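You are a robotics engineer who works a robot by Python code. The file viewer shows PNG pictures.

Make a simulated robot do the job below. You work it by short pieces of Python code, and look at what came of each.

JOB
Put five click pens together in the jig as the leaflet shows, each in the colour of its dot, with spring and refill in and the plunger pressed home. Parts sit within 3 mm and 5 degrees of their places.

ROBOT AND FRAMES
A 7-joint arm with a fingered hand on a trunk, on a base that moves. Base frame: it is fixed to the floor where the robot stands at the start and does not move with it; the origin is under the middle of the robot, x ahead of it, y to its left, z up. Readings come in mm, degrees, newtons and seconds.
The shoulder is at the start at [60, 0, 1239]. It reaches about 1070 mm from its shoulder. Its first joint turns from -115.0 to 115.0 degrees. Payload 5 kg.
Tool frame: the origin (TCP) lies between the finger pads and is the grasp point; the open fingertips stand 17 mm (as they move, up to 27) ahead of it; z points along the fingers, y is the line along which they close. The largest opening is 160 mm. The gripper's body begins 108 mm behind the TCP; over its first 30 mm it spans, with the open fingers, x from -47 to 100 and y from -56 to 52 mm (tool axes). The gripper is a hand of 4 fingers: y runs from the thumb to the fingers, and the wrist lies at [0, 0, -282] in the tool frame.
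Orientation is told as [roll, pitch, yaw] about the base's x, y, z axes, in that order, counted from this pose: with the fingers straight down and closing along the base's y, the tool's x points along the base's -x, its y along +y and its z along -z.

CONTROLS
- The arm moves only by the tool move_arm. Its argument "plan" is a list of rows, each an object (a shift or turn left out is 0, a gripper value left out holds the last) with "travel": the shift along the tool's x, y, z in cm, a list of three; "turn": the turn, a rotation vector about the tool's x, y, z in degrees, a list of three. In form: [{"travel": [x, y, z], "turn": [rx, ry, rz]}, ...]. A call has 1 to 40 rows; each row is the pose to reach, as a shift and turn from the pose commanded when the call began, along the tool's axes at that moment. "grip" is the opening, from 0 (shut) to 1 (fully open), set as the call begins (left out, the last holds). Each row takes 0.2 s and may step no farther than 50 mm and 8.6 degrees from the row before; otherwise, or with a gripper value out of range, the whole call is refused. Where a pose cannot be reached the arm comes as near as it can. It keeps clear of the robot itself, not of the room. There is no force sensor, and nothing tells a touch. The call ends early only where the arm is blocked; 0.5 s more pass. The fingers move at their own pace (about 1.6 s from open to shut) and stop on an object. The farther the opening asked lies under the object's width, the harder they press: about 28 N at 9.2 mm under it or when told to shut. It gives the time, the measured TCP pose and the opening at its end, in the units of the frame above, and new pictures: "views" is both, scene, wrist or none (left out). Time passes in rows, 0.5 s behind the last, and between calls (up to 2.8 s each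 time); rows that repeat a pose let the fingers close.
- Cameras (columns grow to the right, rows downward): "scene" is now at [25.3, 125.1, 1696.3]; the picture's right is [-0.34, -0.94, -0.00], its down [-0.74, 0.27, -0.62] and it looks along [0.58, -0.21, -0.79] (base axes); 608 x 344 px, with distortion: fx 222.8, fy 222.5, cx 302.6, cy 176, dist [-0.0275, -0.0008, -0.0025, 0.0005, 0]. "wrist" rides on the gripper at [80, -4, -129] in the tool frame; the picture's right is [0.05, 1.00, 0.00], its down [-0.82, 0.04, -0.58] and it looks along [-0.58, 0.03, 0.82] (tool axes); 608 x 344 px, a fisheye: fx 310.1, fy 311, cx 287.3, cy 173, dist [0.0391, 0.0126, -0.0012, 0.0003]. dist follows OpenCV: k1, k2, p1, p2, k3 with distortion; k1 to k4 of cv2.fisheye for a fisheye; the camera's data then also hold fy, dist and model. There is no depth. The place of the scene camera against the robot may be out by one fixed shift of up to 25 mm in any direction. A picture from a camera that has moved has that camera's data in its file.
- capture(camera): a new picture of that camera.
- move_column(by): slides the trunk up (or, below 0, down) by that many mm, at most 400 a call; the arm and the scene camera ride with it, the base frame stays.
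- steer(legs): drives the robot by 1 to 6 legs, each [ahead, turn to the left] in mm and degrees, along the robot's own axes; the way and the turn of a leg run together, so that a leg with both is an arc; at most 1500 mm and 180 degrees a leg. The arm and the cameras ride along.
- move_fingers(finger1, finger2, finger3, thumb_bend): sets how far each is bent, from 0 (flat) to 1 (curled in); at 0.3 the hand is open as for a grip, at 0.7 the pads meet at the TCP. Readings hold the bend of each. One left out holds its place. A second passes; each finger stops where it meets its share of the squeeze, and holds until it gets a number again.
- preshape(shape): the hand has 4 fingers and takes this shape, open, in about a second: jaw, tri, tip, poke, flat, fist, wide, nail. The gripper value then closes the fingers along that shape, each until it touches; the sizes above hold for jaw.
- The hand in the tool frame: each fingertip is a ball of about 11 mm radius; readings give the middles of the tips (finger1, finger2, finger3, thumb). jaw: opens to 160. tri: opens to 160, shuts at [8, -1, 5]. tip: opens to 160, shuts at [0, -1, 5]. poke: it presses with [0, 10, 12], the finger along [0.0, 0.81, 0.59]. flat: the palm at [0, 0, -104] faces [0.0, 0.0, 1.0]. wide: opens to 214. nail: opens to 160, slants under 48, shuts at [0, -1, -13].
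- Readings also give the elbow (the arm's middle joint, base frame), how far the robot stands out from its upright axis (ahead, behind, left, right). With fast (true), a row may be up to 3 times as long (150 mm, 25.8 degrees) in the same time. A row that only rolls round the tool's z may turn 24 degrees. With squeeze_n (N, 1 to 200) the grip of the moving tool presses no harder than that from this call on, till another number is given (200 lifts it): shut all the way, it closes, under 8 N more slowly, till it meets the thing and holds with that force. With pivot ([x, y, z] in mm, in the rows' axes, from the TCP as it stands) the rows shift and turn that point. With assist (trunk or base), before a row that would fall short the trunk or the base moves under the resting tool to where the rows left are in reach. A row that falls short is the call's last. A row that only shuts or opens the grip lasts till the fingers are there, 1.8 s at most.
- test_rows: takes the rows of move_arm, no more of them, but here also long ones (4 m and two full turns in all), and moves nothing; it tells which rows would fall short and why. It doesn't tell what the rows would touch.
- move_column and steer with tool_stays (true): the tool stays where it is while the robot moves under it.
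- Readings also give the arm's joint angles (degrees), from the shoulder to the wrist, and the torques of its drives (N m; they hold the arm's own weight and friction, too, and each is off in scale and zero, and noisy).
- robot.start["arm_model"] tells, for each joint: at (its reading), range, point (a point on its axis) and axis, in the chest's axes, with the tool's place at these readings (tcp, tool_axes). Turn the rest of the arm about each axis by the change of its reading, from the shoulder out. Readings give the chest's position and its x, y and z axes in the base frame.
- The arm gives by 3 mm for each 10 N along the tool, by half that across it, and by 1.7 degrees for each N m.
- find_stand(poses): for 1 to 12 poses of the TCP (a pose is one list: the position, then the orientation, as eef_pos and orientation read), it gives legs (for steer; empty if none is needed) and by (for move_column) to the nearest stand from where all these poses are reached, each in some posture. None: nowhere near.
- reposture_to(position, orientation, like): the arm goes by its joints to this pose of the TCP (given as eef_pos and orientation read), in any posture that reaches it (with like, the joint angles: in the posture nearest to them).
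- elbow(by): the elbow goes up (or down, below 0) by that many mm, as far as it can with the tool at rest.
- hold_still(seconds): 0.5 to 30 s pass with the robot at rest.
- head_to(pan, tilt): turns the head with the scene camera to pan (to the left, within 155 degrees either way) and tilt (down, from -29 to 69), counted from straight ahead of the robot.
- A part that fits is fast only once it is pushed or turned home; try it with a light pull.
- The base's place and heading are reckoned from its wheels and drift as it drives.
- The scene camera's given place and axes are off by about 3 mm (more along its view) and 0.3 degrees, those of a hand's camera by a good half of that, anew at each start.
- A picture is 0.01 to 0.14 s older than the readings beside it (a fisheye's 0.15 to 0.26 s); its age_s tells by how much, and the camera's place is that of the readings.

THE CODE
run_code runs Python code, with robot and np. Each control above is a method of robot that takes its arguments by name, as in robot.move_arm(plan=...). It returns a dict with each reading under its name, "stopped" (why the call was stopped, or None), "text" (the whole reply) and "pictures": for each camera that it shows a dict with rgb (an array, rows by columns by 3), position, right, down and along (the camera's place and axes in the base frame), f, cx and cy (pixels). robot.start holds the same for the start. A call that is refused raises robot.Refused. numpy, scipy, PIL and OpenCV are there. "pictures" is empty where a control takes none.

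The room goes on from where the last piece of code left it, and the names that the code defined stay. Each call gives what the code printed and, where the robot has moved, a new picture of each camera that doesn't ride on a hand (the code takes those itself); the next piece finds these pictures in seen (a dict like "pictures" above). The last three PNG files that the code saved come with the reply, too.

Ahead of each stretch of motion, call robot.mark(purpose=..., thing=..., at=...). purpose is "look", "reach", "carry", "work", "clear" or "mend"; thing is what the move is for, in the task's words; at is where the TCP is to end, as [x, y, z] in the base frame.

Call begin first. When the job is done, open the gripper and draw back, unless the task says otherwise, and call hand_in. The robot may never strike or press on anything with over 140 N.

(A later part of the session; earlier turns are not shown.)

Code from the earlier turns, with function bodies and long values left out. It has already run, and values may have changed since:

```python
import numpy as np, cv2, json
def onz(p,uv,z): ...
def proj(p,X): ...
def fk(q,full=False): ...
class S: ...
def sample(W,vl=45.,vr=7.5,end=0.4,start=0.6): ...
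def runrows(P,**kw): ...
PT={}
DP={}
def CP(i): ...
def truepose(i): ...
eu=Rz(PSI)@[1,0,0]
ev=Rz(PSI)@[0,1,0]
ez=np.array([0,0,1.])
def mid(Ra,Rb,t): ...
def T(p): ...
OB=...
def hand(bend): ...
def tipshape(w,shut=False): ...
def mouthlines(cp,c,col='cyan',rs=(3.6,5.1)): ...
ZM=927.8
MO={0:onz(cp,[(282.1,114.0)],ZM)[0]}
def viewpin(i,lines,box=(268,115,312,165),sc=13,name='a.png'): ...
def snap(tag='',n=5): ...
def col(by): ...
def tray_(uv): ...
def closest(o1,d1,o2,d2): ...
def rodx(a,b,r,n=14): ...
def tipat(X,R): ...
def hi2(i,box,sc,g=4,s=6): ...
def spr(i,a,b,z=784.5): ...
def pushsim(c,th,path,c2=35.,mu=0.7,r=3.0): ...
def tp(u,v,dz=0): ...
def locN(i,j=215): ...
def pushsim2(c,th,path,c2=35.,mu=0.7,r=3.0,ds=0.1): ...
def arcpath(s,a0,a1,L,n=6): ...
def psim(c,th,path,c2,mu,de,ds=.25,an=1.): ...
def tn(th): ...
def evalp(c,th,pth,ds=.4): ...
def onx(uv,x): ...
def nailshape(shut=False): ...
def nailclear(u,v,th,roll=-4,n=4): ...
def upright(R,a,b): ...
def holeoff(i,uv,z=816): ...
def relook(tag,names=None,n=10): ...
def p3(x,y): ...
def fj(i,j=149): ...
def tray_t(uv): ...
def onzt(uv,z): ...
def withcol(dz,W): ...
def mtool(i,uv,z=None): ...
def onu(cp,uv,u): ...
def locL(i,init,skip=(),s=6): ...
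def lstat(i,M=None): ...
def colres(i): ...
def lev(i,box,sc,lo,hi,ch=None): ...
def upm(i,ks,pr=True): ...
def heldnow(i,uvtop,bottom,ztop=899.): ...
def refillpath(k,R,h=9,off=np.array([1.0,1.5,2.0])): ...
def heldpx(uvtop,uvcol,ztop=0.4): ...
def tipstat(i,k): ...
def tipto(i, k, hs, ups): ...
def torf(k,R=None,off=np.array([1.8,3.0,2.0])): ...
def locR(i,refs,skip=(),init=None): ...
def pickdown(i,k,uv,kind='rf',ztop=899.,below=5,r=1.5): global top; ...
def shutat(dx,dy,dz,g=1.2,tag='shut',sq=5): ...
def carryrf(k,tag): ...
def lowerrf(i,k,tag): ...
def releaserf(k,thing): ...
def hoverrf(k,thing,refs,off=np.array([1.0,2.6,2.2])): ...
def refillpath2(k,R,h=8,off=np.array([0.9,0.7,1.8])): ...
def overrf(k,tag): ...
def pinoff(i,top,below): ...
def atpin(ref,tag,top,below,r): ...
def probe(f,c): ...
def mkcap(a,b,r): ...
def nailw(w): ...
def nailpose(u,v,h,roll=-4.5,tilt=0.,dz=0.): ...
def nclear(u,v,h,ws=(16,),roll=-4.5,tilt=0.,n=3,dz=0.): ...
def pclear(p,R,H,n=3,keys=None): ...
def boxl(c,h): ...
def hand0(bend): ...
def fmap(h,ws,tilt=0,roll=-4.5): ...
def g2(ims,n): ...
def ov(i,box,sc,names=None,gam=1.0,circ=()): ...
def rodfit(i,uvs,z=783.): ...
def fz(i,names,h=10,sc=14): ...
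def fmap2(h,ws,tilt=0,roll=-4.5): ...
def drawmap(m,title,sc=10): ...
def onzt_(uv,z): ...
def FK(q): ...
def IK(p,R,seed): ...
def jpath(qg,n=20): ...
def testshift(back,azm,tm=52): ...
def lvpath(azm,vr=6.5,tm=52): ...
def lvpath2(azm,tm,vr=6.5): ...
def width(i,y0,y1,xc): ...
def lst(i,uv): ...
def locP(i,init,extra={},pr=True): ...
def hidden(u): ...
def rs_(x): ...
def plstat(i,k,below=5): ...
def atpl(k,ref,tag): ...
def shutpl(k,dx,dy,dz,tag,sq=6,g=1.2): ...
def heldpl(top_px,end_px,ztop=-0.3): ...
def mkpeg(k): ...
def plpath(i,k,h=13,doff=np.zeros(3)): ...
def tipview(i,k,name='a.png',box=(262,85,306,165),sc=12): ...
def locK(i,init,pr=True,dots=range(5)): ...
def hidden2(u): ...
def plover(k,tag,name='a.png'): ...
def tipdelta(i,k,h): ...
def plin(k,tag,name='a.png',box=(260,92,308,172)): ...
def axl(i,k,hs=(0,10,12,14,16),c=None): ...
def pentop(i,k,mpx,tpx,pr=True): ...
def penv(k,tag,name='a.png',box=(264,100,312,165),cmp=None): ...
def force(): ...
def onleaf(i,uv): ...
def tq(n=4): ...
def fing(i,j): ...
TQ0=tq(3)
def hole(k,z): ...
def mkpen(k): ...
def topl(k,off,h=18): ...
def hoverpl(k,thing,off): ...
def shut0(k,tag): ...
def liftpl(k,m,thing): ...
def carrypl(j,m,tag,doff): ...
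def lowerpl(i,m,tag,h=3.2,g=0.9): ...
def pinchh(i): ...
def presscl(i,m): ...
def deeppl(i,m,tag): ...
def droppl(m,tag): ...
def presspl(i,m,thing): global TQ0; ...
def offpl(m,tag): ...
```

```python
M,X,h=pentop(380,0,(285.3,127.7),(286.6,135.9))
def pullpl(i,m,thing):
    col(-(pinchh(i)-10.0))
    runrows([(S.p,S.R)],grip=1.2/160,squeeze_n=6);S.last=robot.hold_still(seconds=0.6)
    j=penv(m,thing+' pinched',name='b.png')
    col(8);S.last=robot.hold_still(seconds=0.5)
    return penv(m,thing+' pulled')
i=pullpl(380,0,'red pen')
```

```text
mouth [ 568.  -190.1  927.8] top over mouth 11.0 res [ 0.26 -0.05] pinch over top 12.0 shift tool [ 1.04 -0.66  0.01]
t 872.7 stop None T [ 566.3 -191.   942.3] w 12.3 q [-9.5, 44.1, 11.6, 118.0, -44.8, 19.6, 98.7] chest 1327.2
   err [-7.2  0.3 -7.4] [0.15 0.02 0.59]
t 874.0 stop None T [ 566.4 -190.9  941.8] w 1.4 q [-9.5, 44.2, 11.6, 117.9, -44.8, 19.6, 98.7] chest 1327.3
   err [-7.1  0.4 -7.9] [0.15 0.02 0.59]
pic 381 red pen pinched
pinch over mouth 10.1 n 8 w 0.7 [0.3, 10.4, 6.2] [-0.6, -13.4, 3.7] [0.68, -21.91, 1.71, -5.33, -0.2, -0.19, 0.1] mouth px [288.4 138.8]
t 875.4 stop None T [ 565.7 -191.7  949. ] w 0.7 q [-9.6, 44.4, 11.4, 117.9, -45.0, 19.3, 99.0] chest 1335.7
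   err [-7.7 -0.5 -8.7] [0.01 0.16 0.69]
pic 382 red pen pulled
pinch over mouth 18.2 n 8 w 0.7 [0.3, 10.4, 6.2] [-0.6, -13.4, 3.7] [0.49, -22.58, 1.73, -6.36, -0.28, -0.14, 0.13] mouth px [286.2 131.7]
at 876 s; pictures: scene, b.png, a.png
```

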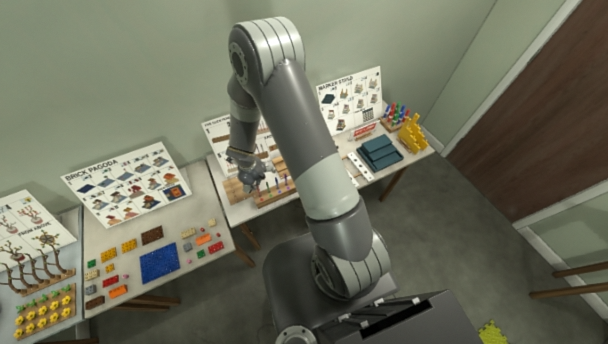

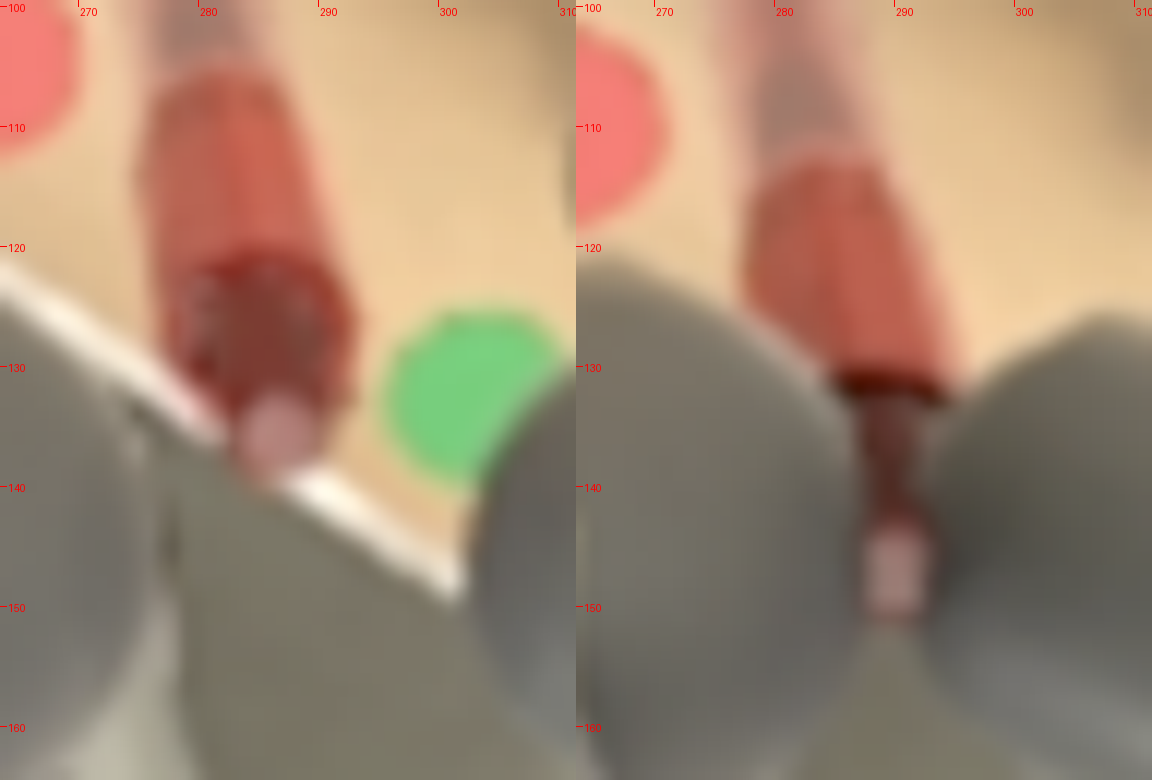

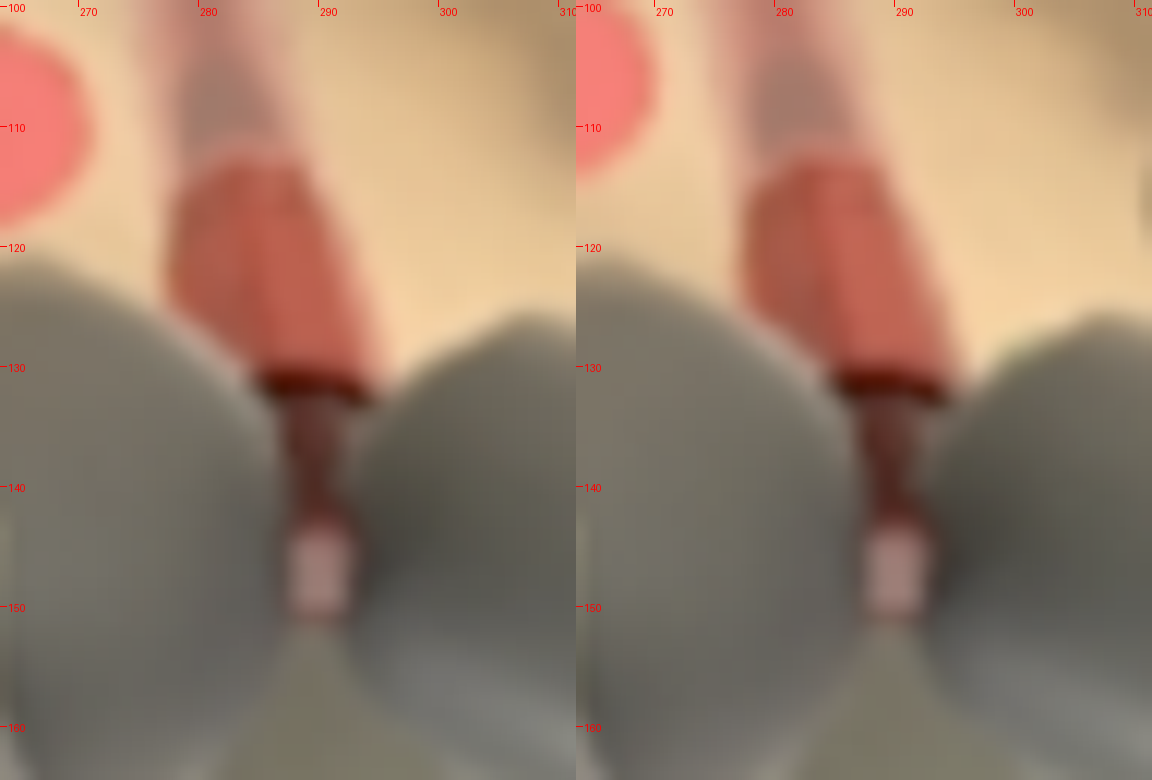

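```python
def setpen(m,thing):
    robot.mark(purpose='clear',thing=thing,at=[float(x) for x in hole(m,ZM+40)])
    col(-8.5)
    runrows([(S.p,S.R)],grip=14/160,squeeze_n=30);S.last=robot.hold_still(seconds=0.5)
    snap(thing+' released',25);i=S.i;locK(i,DP[i-1],pr=False);print('pinch',pinchh(i).round(1))
    OB['pen%d'%m]=mkpen(m);MO[m]=hole(m,ZM);PT['m%d'%m]=MO[m].copy();S.off=truepose(i)[0]-S.p;print('off',S.off.round(1))
    viewpin(i,mouthlines(CP(i),hole(m,ZM),rs=(4.6,))+mouthlines(CP(i),hole(m,ZM+11.3),col='magenta',rs=(2.4,)),box=(262,100,312,165),sc=14);return i
i=setpen(0,'red pen')
print(truepose(367)[0]-S.pics[367]['cmd'][0],truepose(373)[0]-S.pics[373]['cmd'][0],truepose(374)[0]-S.pics[374]['cmd'][0])
```

```text
t 876.8 stop None T [ 565.1 -192.   940.6] w 0.6 q [-9.6, 44.3, 11.6, 118.0, -45.2, 19.5, 99.2] chest 1327.3
   err [-8.1 -0.9 -8.6] [0.08 0.09 0.69]
t 878.1 stop None T [ 565.  -192.   940.5] w 12.8 q [-9.6, 44.3, 11.6, 118.0, -45.2, 19.5, 99.2] chest 1327.3
   err [-8.2 -1.  -8.7] [0.08 0.09 0.79]
pic 383 red pen released
pinch 9.7
off [-6.2  0.5 -6.6]
[-3.81  1.88 -5.85] [-3.88  1.82 -6.02] [-5.92  0.32 -5.52]
at 879 s; pictures: scene, a.png
```

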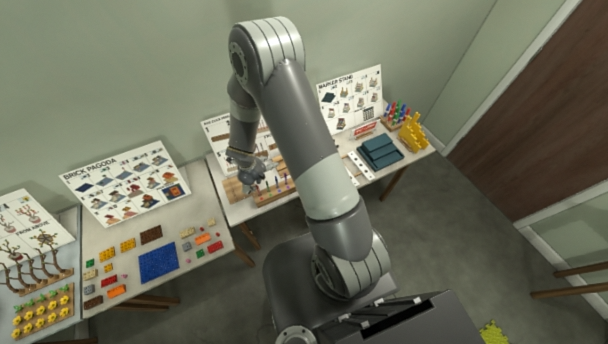

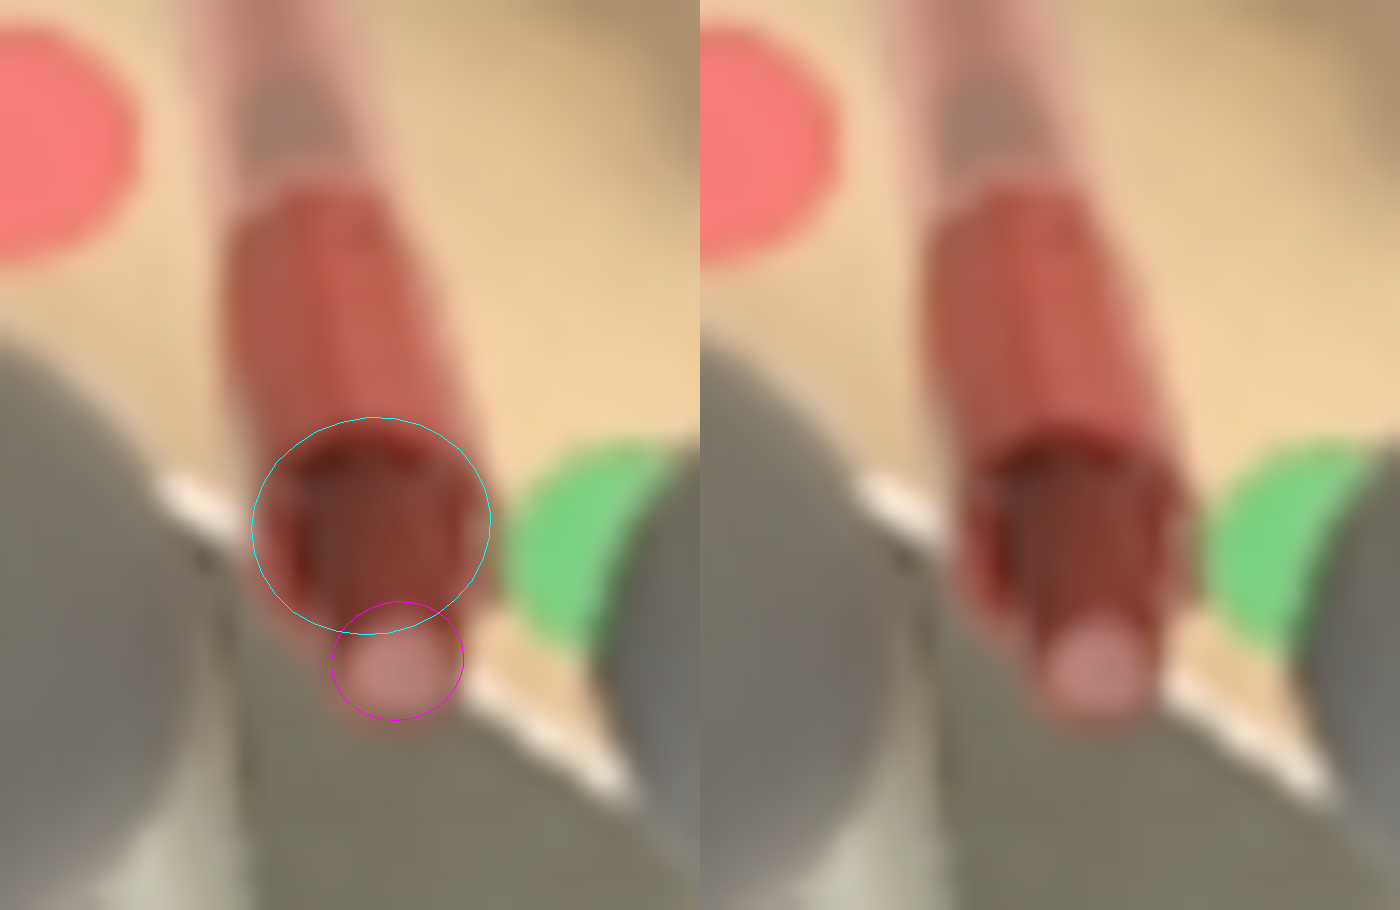

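```python
def minclear(P,H,skip=(),extra=None):
    C,N=hand(H)
    if extra is not None: C=np.vstack([C,extra])
    PP=[(S.p,S.R)]+list(P);m=1e9
    for (pa,Ra),(pb,Rb) in zip(PP[:-1],PP[1:]):
        for t in (1/3,2/3,1):
            X=T(pa*(1-t)+pb*t+S.off+C[:,:3]@mid(Ra,Rb,t).T)
            m=min(m,min((fn(X)-C[:,3]).min() for k,fn in OB.items() if k not in skip))
    return m
off=np.array([-3.8,2.0,-6.5])
P=sample(topl(2,off),vl=28,start=0.35,end=0.3)
assert minclear(P,tipshape(14),skip=['pen0','bar0'])>6 and minclear(P,tipshape(14))>3.5
i=hoverpl(2,'black plunger',off)
```

```text
q range [ -8.  41.  13.  88. -46.  21.  60.] [ 20.  64.  20. 119. -44.  33.  98.] max step [4.2 3.3 2.2 3.7 0.5 2.3 4.5]
13 rows; nearest: [(4.8, 'pen0', 'f2tip', 0), (9.0, 'bar0', 'thtip', 0), (10.0, 'pl2', 'f2tip', 12), (13.5, 'pl3', 'f2tip', 12)]
every row is in reach
[[573.0, -192.0, 963.0], [583.0, -210.0, 976.0], [597.0, -234.0, 977.0]]
t 881.7 stop None T [ 697.1 -423.7  873.3] w 12.8 q [20.1, 64.6, 19.9, 87.3, -46.6, 33.4, 60.7] chest 1327.8
   err [-5.7  0.3 -9.1] [-0.05  0.07  0.81]
pic 384 hover pl2
loc 384 [ 2.32  0.14  2.09 -0.04 -0.    0.03] sd [0.17 0.19 0.35] res {'rf1b': [0.0, 0.0], 'rf2b': [-0.3, -0.2], 'rf3b': [0.3, 0.3], 'rf4b': [0.1, -0.2], 'rscrewL': [0.3, 0.2], 'rscrewR': [-0.9, 0.1]}
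pinch above wanted 18.1 needed shift tool [ 0.8  -0.37  0.03] top px [287.4 135.5]
at 882 s; pictures: scene, a.png, b.png
```

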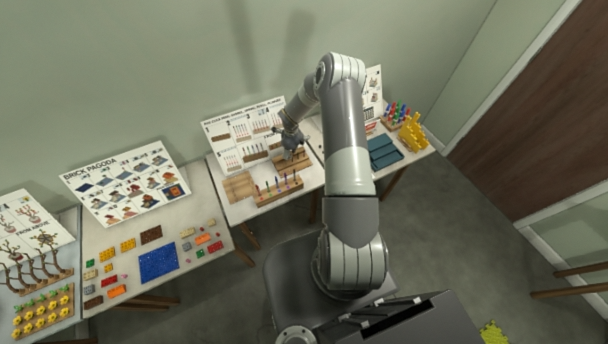

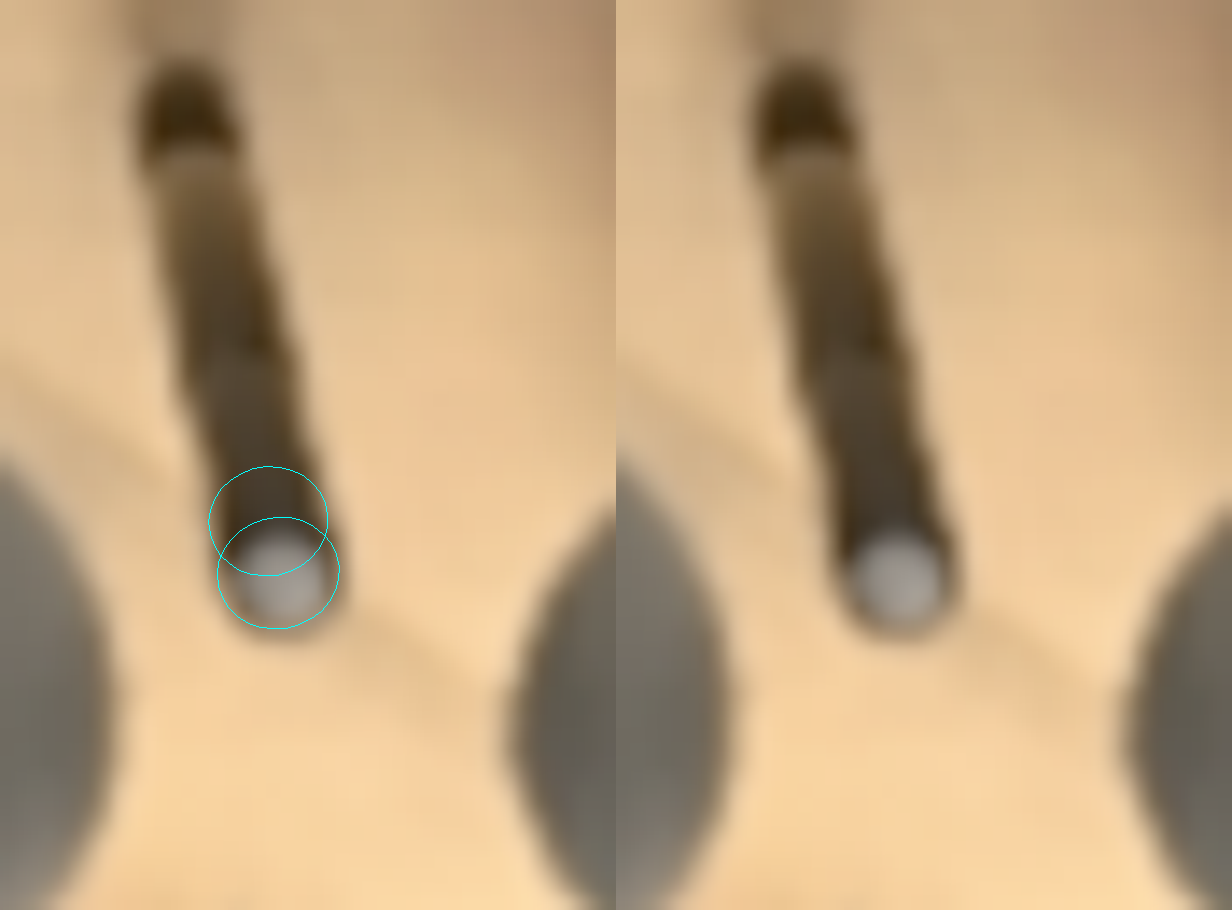

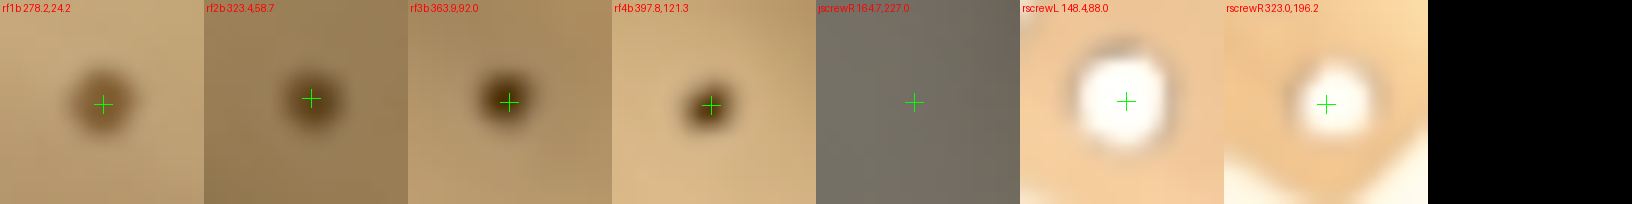

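```python
col(-18.5);S.last=robot.hold_still(seconds=0.5)
d=atpl(2,384,'at pl2')
```

```text
t 883.1 stop None T [ 695.3 -425.   854.9] w 12.8 q [20.0, 64.3, 19.8, 87.6, -46.3, 33.2, 60.7] chest 1309.0
   err [-7.2 -1.3 -9. ] [ 0.02 -0.    0.81]
pic 385 at pl2
loc 385 [ 1.41  0.74  2.07 -0.04 -0.01  0.08] sd [0.13 0.16 0.31] res {'rf2b': [-0.4, -0.1], 'rf3b': [0.5, 0.2], 'rf4b': [0.1, -0.4], 'rscrewL': [0.3, 0.0], 'rscrewR': [-0.9, 0.2], 'rf1b': [-0.0, 0.1]}
pinch above wanted 0.2 needed shift tool [0.71 0.09 0.06] top px [291.1 150.7]
at 884 s; pictures: scene, a.png
```

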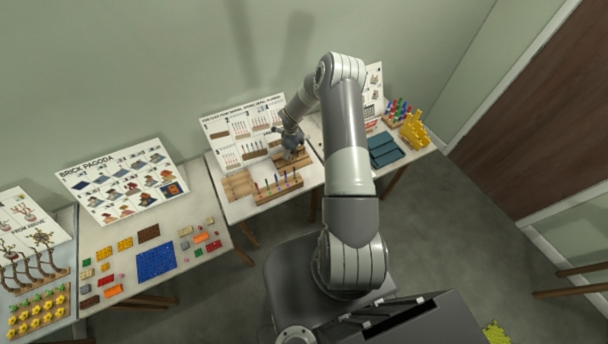

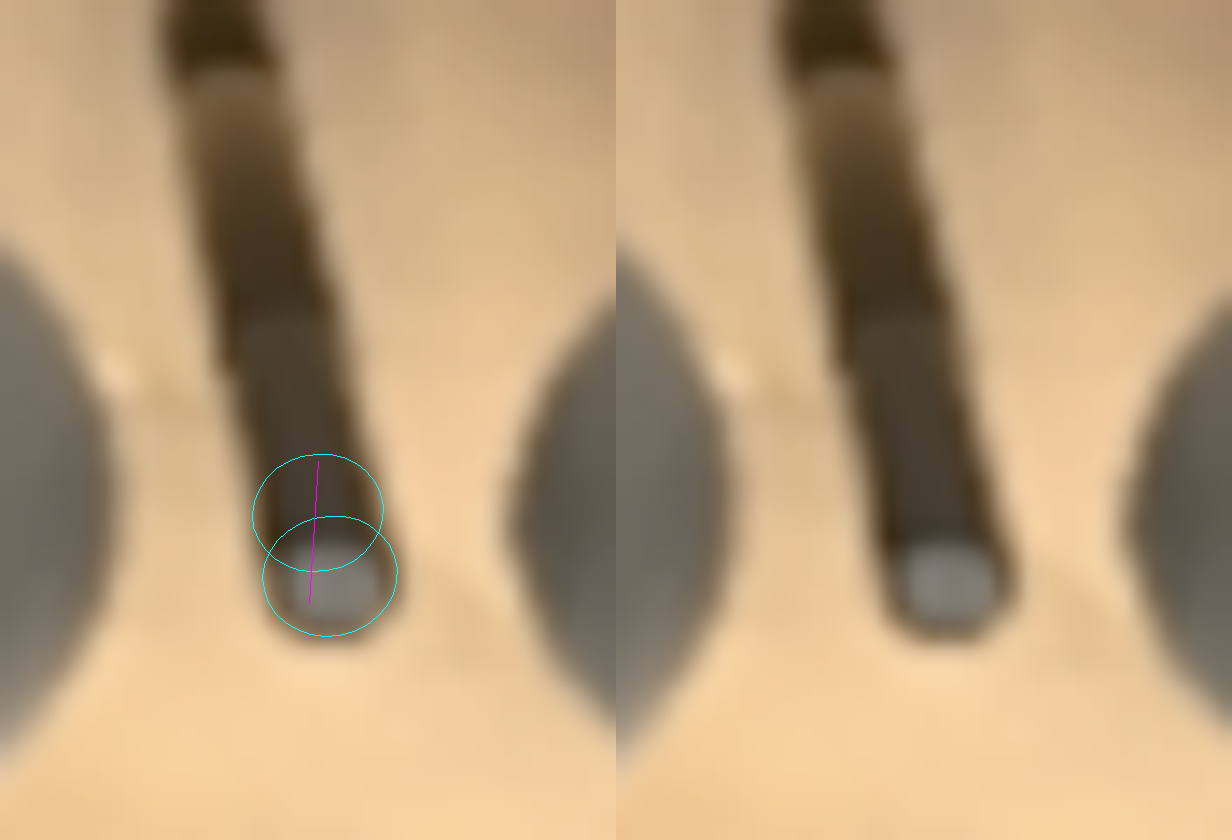

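```python
shut0(2,'pl2 shut')
```

```text
t 884.9 stop None T [ 695.4 -425.1  854.6] w 0.7 q [20.0, 64.3, 19.8, 87.5, -46.3, 33.2, 60.7] chest 1309.0
   err [-7.1 -1.3 -9.3] [ 0.02 -0.    0.81]
pic 386 pl2 shut
0.7 [[30.2, 99.7, 3.1], [0.4, 9.3, 7.3], [-30.2, 98.2, 3.2], [-0.7, -13.8, 3.8]]
at 886 s; pictures: scene, a.png
```

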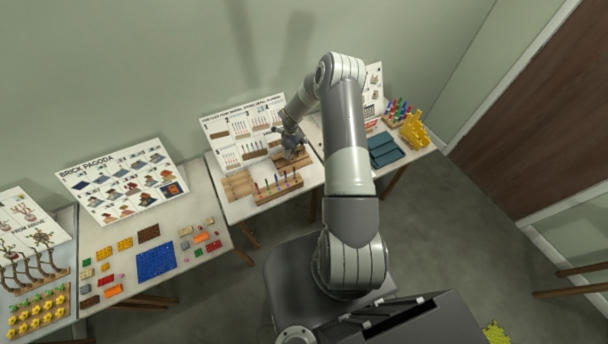

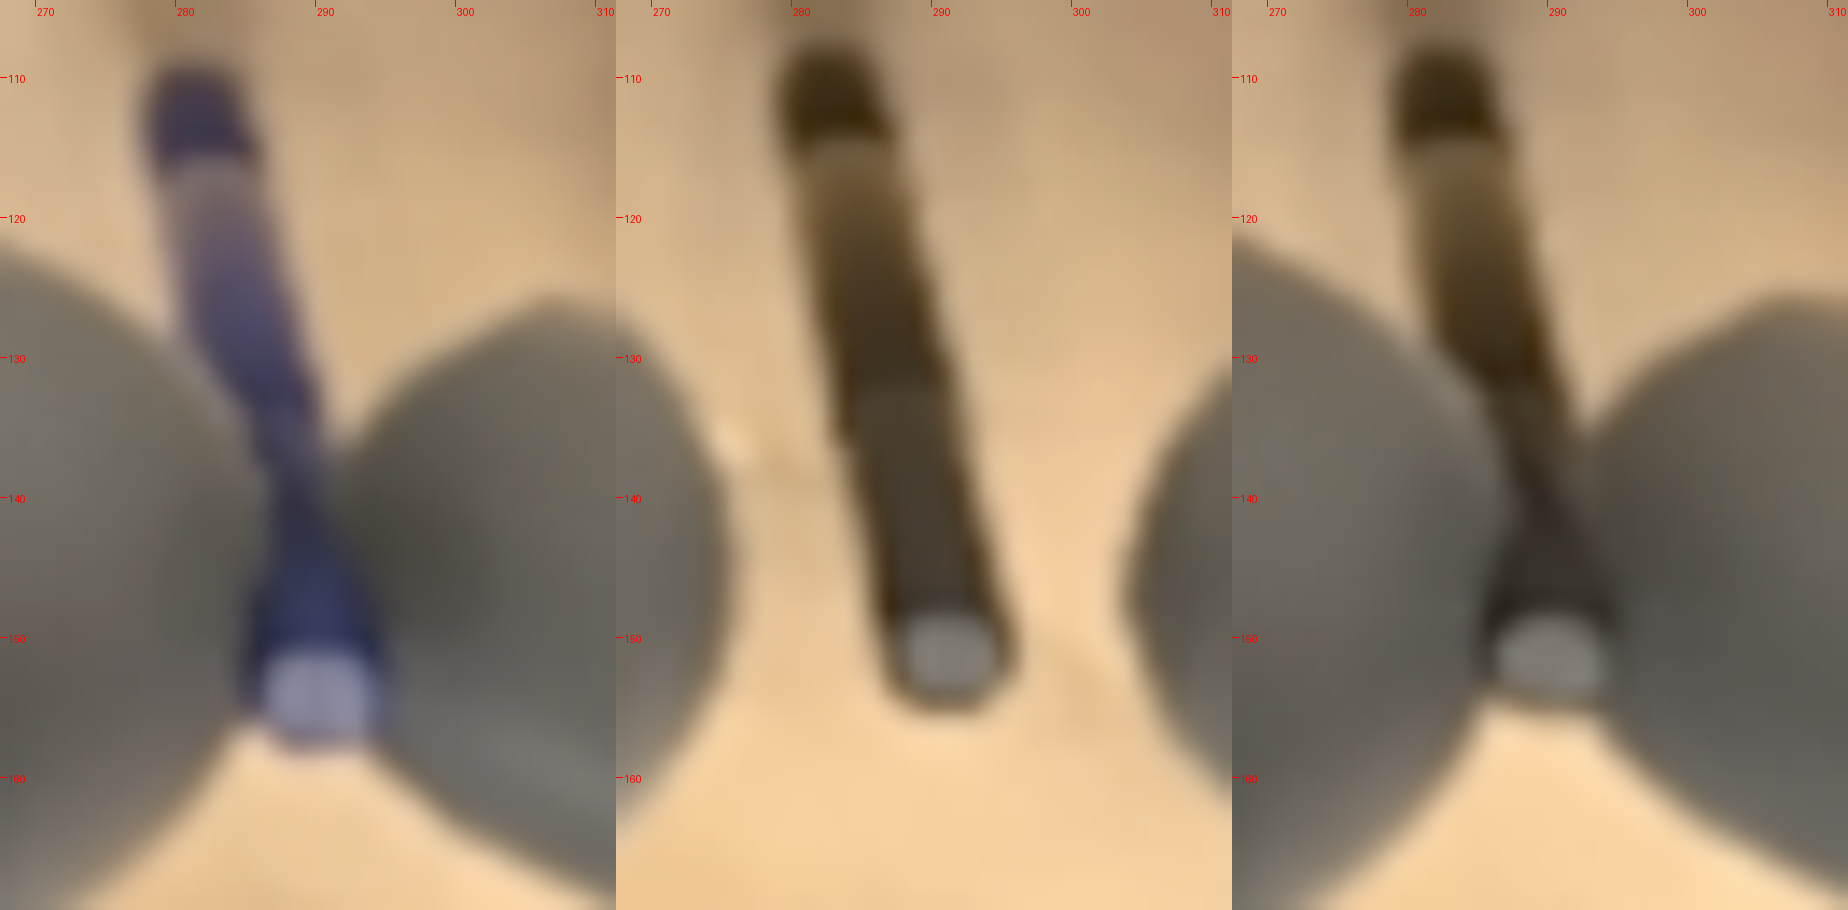

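```python
j=liftpl(2,4,'black plunger')
```

```text
t 886.7 stop None T [ 696.6 -423.7  891. ] w 0.7 q [20.0, 64.4, 19.8, 87.4, -46.4, 33.3, 60.8] chest 1346.8
   err [-6.2  0.2 -8.9] [-0.05  0.07  0.81]
pic 387 pl2 lifted
loc 387 [ 2.58  0.99  1.85 -0.01 -0.04  0.09] sd [0.22 0.25 0.41] res {'rf1b': [-0.0, 0.0], 'rf2b': [-0.3, -0.0], 'rf3b': [0.3, 0.3], 'rf4b': [0.1, -0.2], 'rscrewL': [0.0, -0.1]}
0.7 [[30.2, 99.7, 3.1], [0.4, 9.3, 7.3], [-29.8, 95.0, 3.9], [-0.6, -12.9, 3.4]]
at 887 s; pictures: scene, a.png
```

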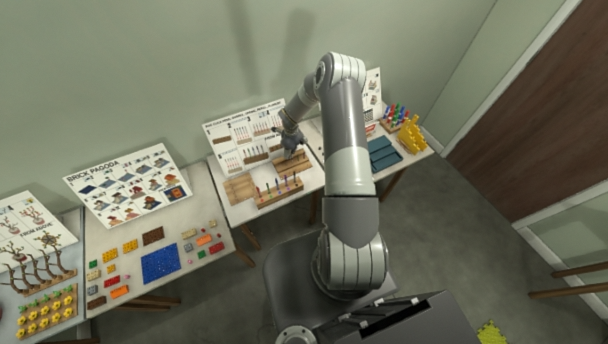

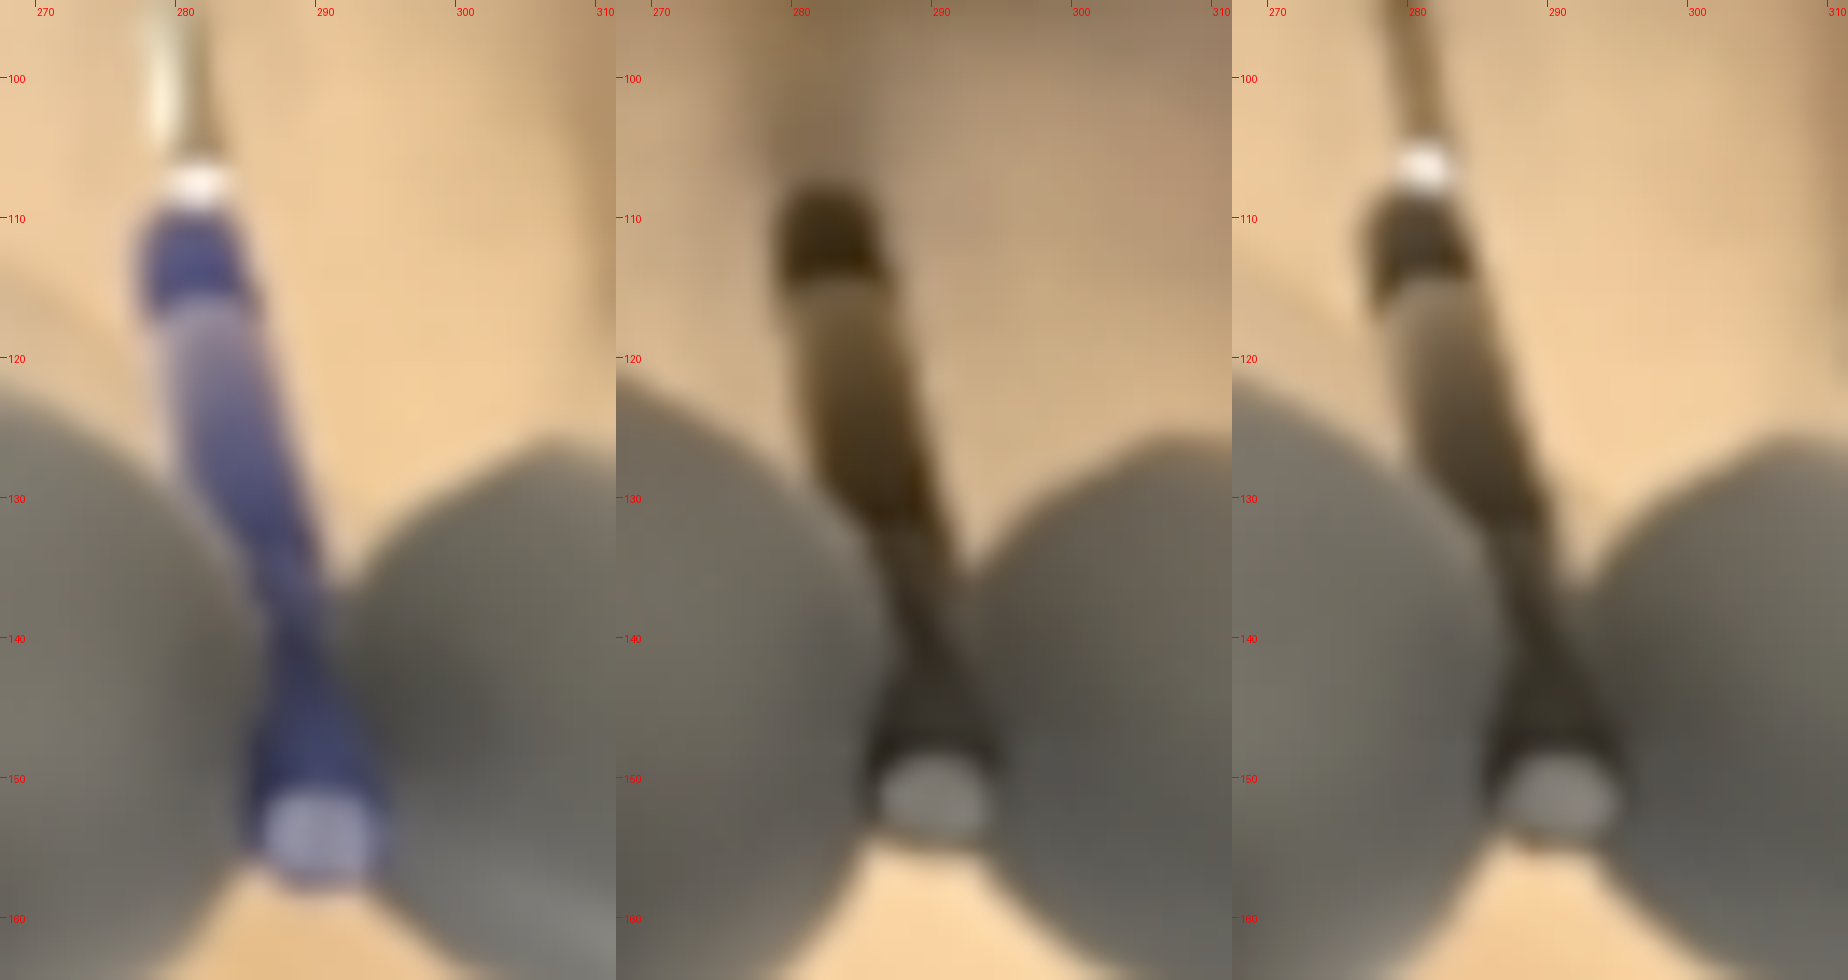

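```python
RTOP,TIP=heldpl((290.9,151.4),(280.7,111.2),-0.3);print(RTOP,TIP,T(MO[4]))
pt,Rt=truepose(387);S.off=pt-S.p
P=sample(plpath(387,4,doff=-(1.6*eu+0.8*ev)),vl=24,start=0.45,end=0.25)
assert minclear(P,tipshape(5,True),extra=rodx(RTOP,TIP,2.7))>6
M4=MO[4].copy()
i=carrypl(387,4,'pl over black',-(1.6*eu+0.8*ev))
```

```text
[ 0.63  0.17 -0.3 ] [-2.95 -5.85 55.97] [ 567.91 -374.68  927.8 ]
lean [-0.7   1.57]
q range [ 18.  39.  17.  89. -46.  22.  61.] [ 22.  63.  21. 120. -45.  34.  76.] max step [0.9 3.2 1.  4.3 0.3 2.4 2.7]
11 rows; nearest: [(9.3, 'bar4', 'part', 10), (12.6, 'ppeg2', 'part', 0), (31.1, 'pl3', 'part', 0), (32.9, 'rack3', 'part', 0)]
every row is in reach
t 889.8 stop None T [ 564.8 -376.   992.1] w 0.7 q [17.7, 39.6, 16.5, 120.4, -45.8, 20.9, 75.6] chest 1346.8
   err [ -7.9  -1.4 -11. ] [ 0.22 -0.08  0.71]
pic 388 pl over black
0.7 [[30.2, 99.7, 3.1], [0.4, 9.3, 7.3], [-29.8, 95.0, 3.9], [-0.6, -12.9, 3.4]]
loc 388 [ 2.41  0.63  1.91 -0.02 -0.1   0.05] sd [0.46 0.44 0.47] res {'jscrewR': [-0.3, 0.3], 'rf4b': [0.2, -0.2], 'd1': [0.0, 0.0], 'd2': [-0.1, 0.0], 'd4': [0.1, -0.1]}
mouth 4 [ 567.9 -374.7  927.8] -> [ 568.4 -374.2  927.8]
tip above mouth 10.9 shift T [0.07 1.68] lean deg [0.06 0.19]
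at 890 s; pictures: scene, a.png, b.png
```

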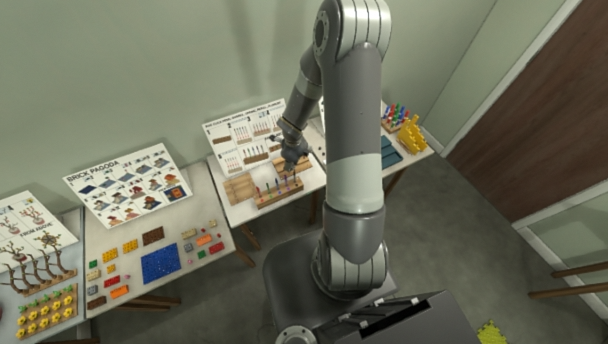

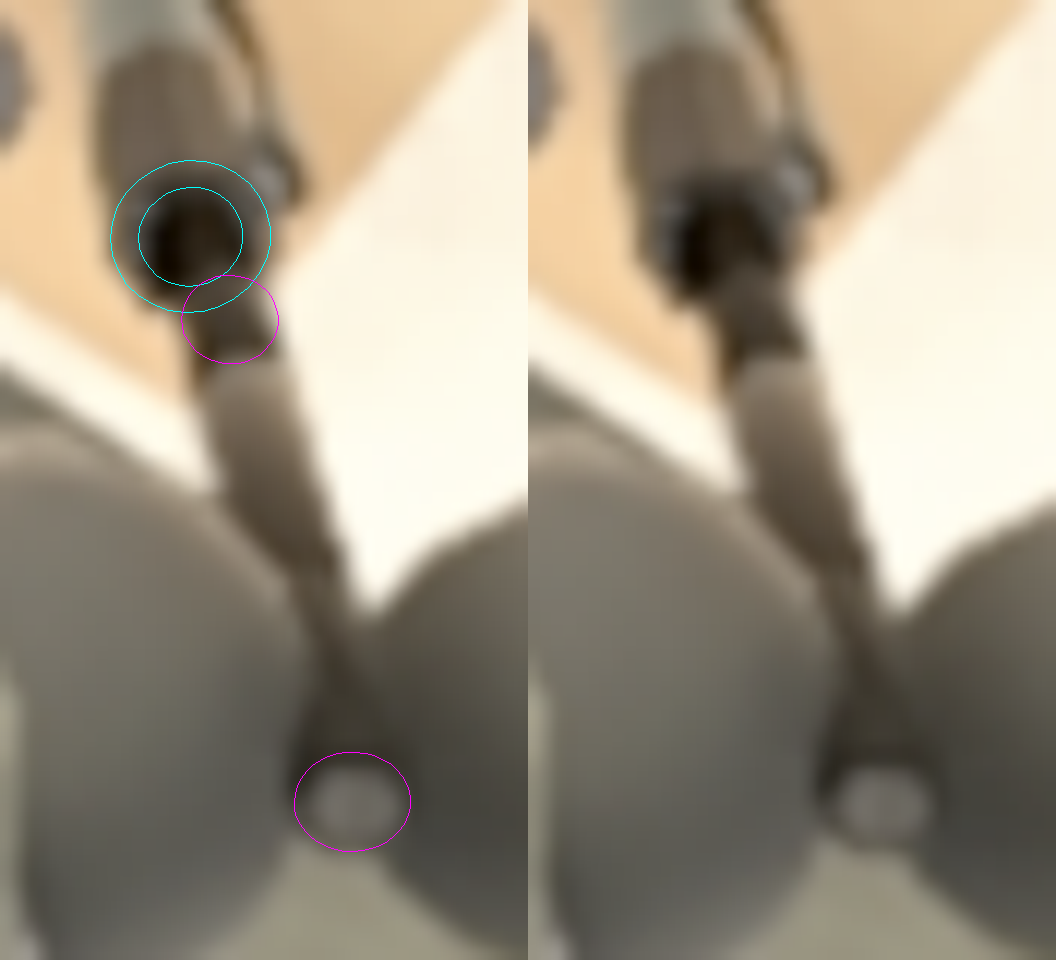

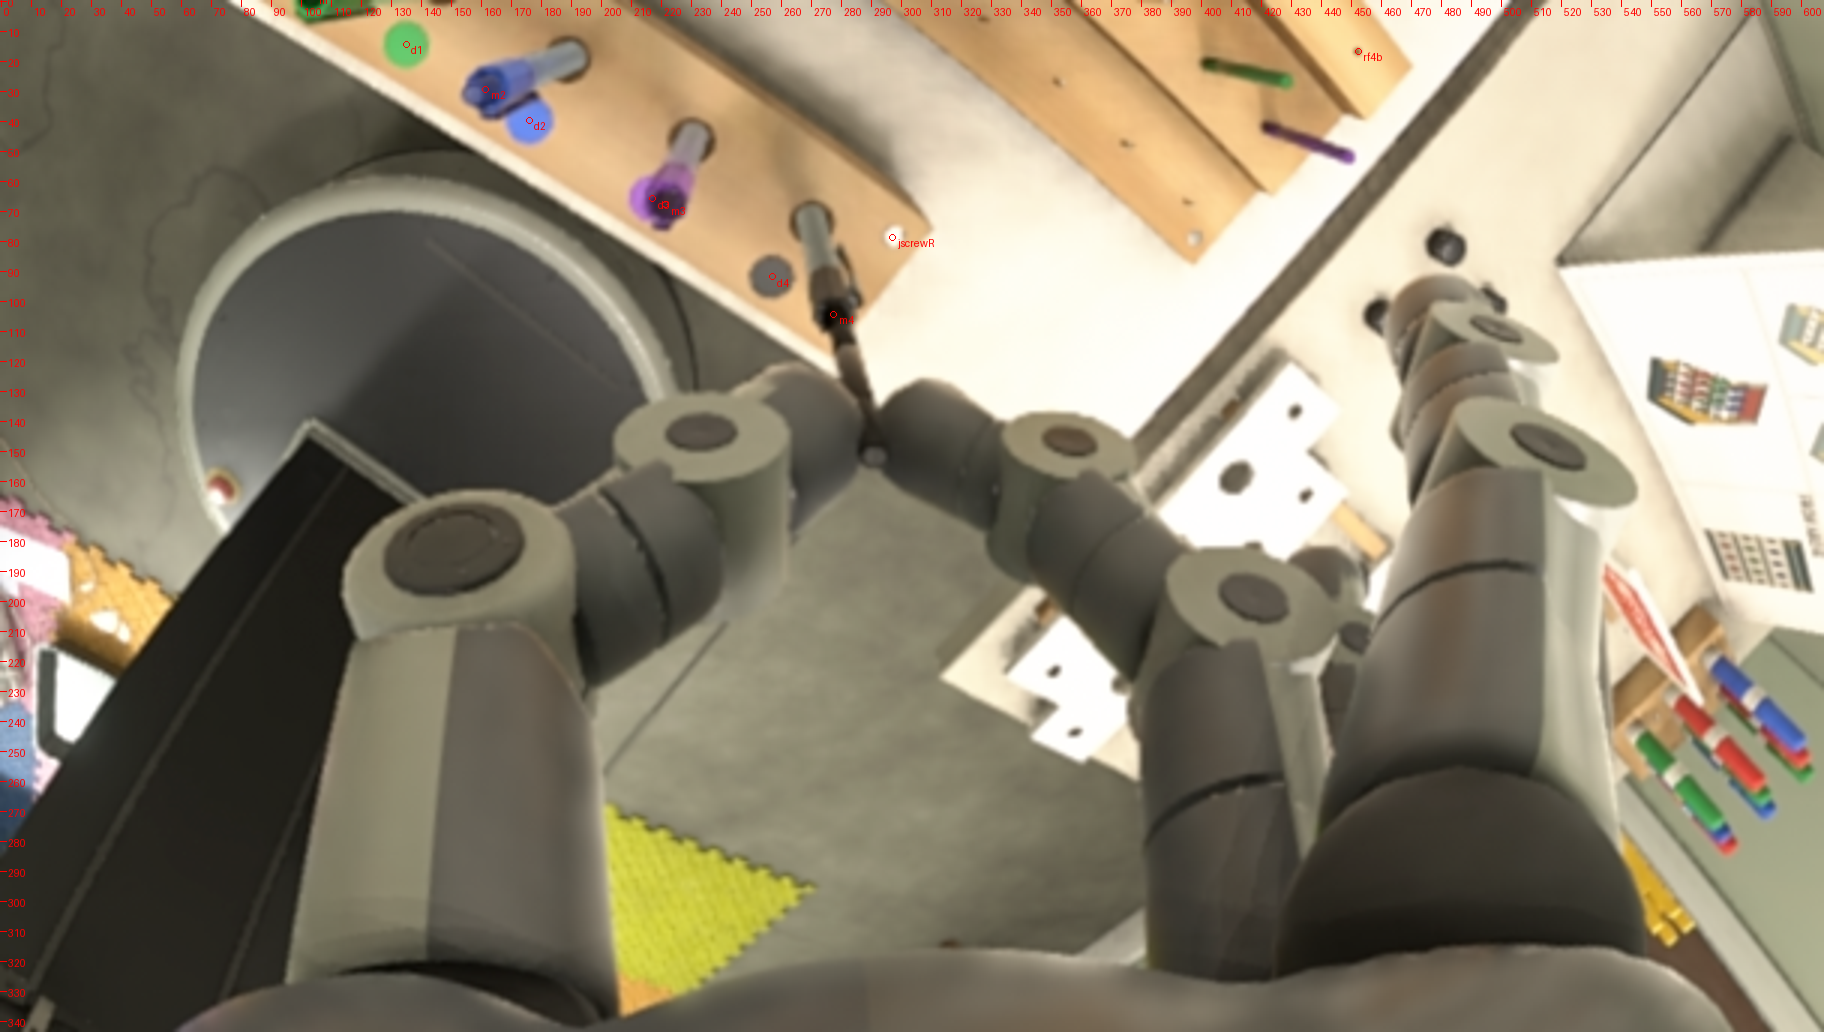

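```python
print(proj(CP(388),M4));MO[4]=onz(CP(388),[(277.8,104.6)],ZM)[0];PT['m4']=MO[4].copy();tipstat(388,4)
i=lowerpl(388,4,'pl over black b',h=3.6)
```

```text
[[277.66 105.22]]
tip above mouth 10.9 shift T [0.05 1.35] lean deg [0.06 0.19]
t 891.2 stop None T [ 566.2 -376.   986.9] w 0.7 q [17.0, 40.4, 15.9, 120.1, -45.9, 20.3, 76.2] chest 1346.8
   err [-6.3 -2.3 -8.9] [ 0.15 -0.01  0.71]
pic 389 pl over black b
loc 389 [ 1.74  1.52  1.96  0.01 -0.05  0.01] sd [0.43 0.43 0.45] res {'jscrewR': [-0.3, 0.5], 'rf4b': [0.1, -0.1], 'd1': [-0.0, -0.0], 'd2': [0.0, -0.1], 'd4': [0.2, -0.1]}
tip above mouth 5.1 shift T [-0.38  0.18] lean deg [0.14 0.21]
mouth px [279.49 108.87] tip px [280.7 111.2] 0.7
at 892 s; pictures: scene, a.png
```

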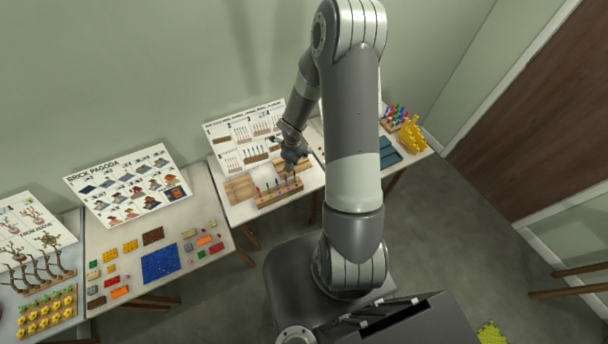

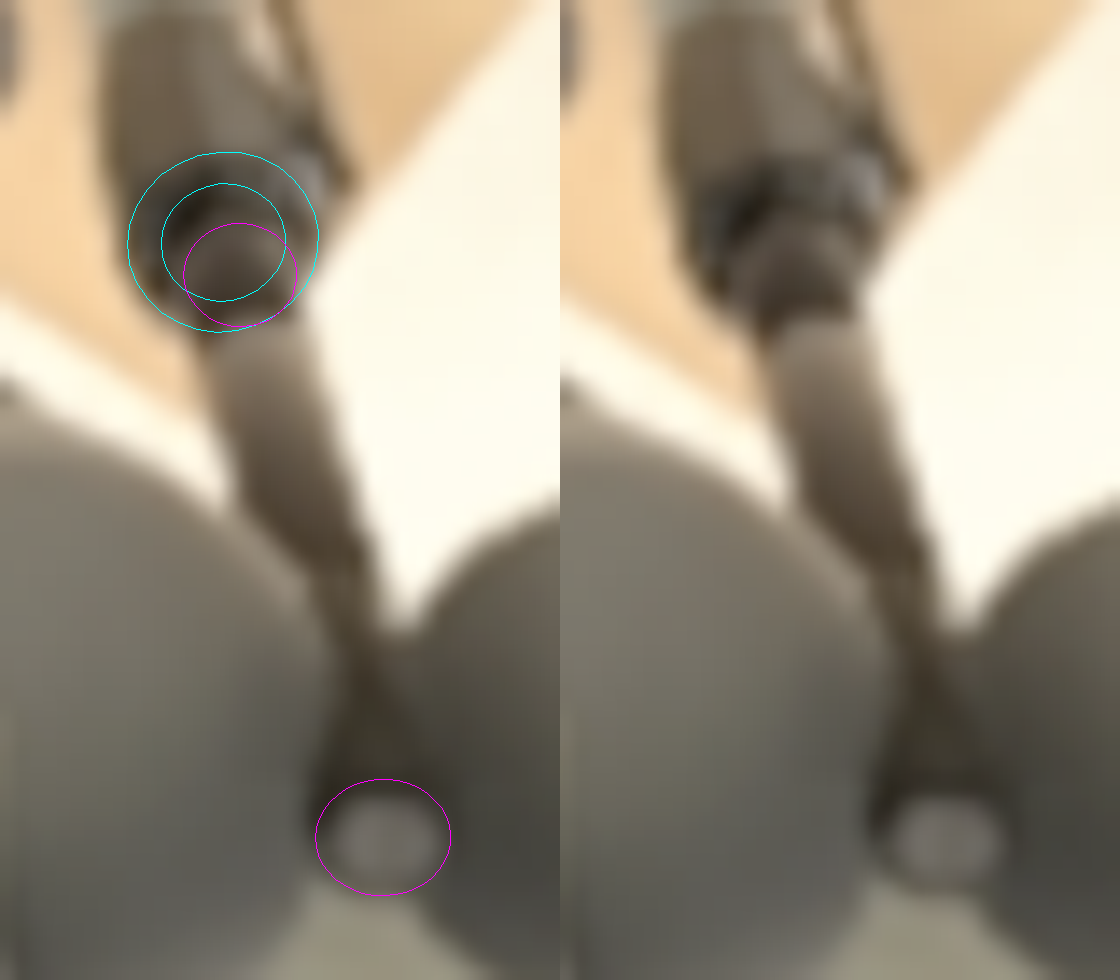

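```python
col(-10);S.last=robot.hold_still(seconds=0.5)
i=plin(4,'pl in black a');presscl(i,4)
```

```text
t 892.5 stop None T [ 565.7 -376.3  976.8] w 0.7 q [16.9, 40.4, 15.8, 120.1, -46.0, 20.3, 76.3] chest 1335.3
   err [-6.7 -2.7 -9. ] [ 0.15 -0.01  0.71]
pic 390 pl in black a
top above mouth 51.6 n 5 [ 2.27  0.54  1.84 -0.03 -0.12  0.1 ]
tip above mouth -5.1 shift T [-0.61  0.08] lean deg [0.05 0.16]
0.7 [0.4, 9.3, 7.3] [-0.6, -12.9, 3.4] [-0.14, -21.85, 2.13, -6.59, -0.02, -0.29, 0.11]
room at press [(19.7, 'bar3', 'thtip'), (52.5, 'pen2', 'thmid'), (56.3, 'bar2', 'thmid')] [(16.2, 'bar3', 'thtip'), (50.4, 'pen2', 'thmid'), (53.5, 'bar2', 'thmid')]
at 893 s; pictures: scene, a.png
```

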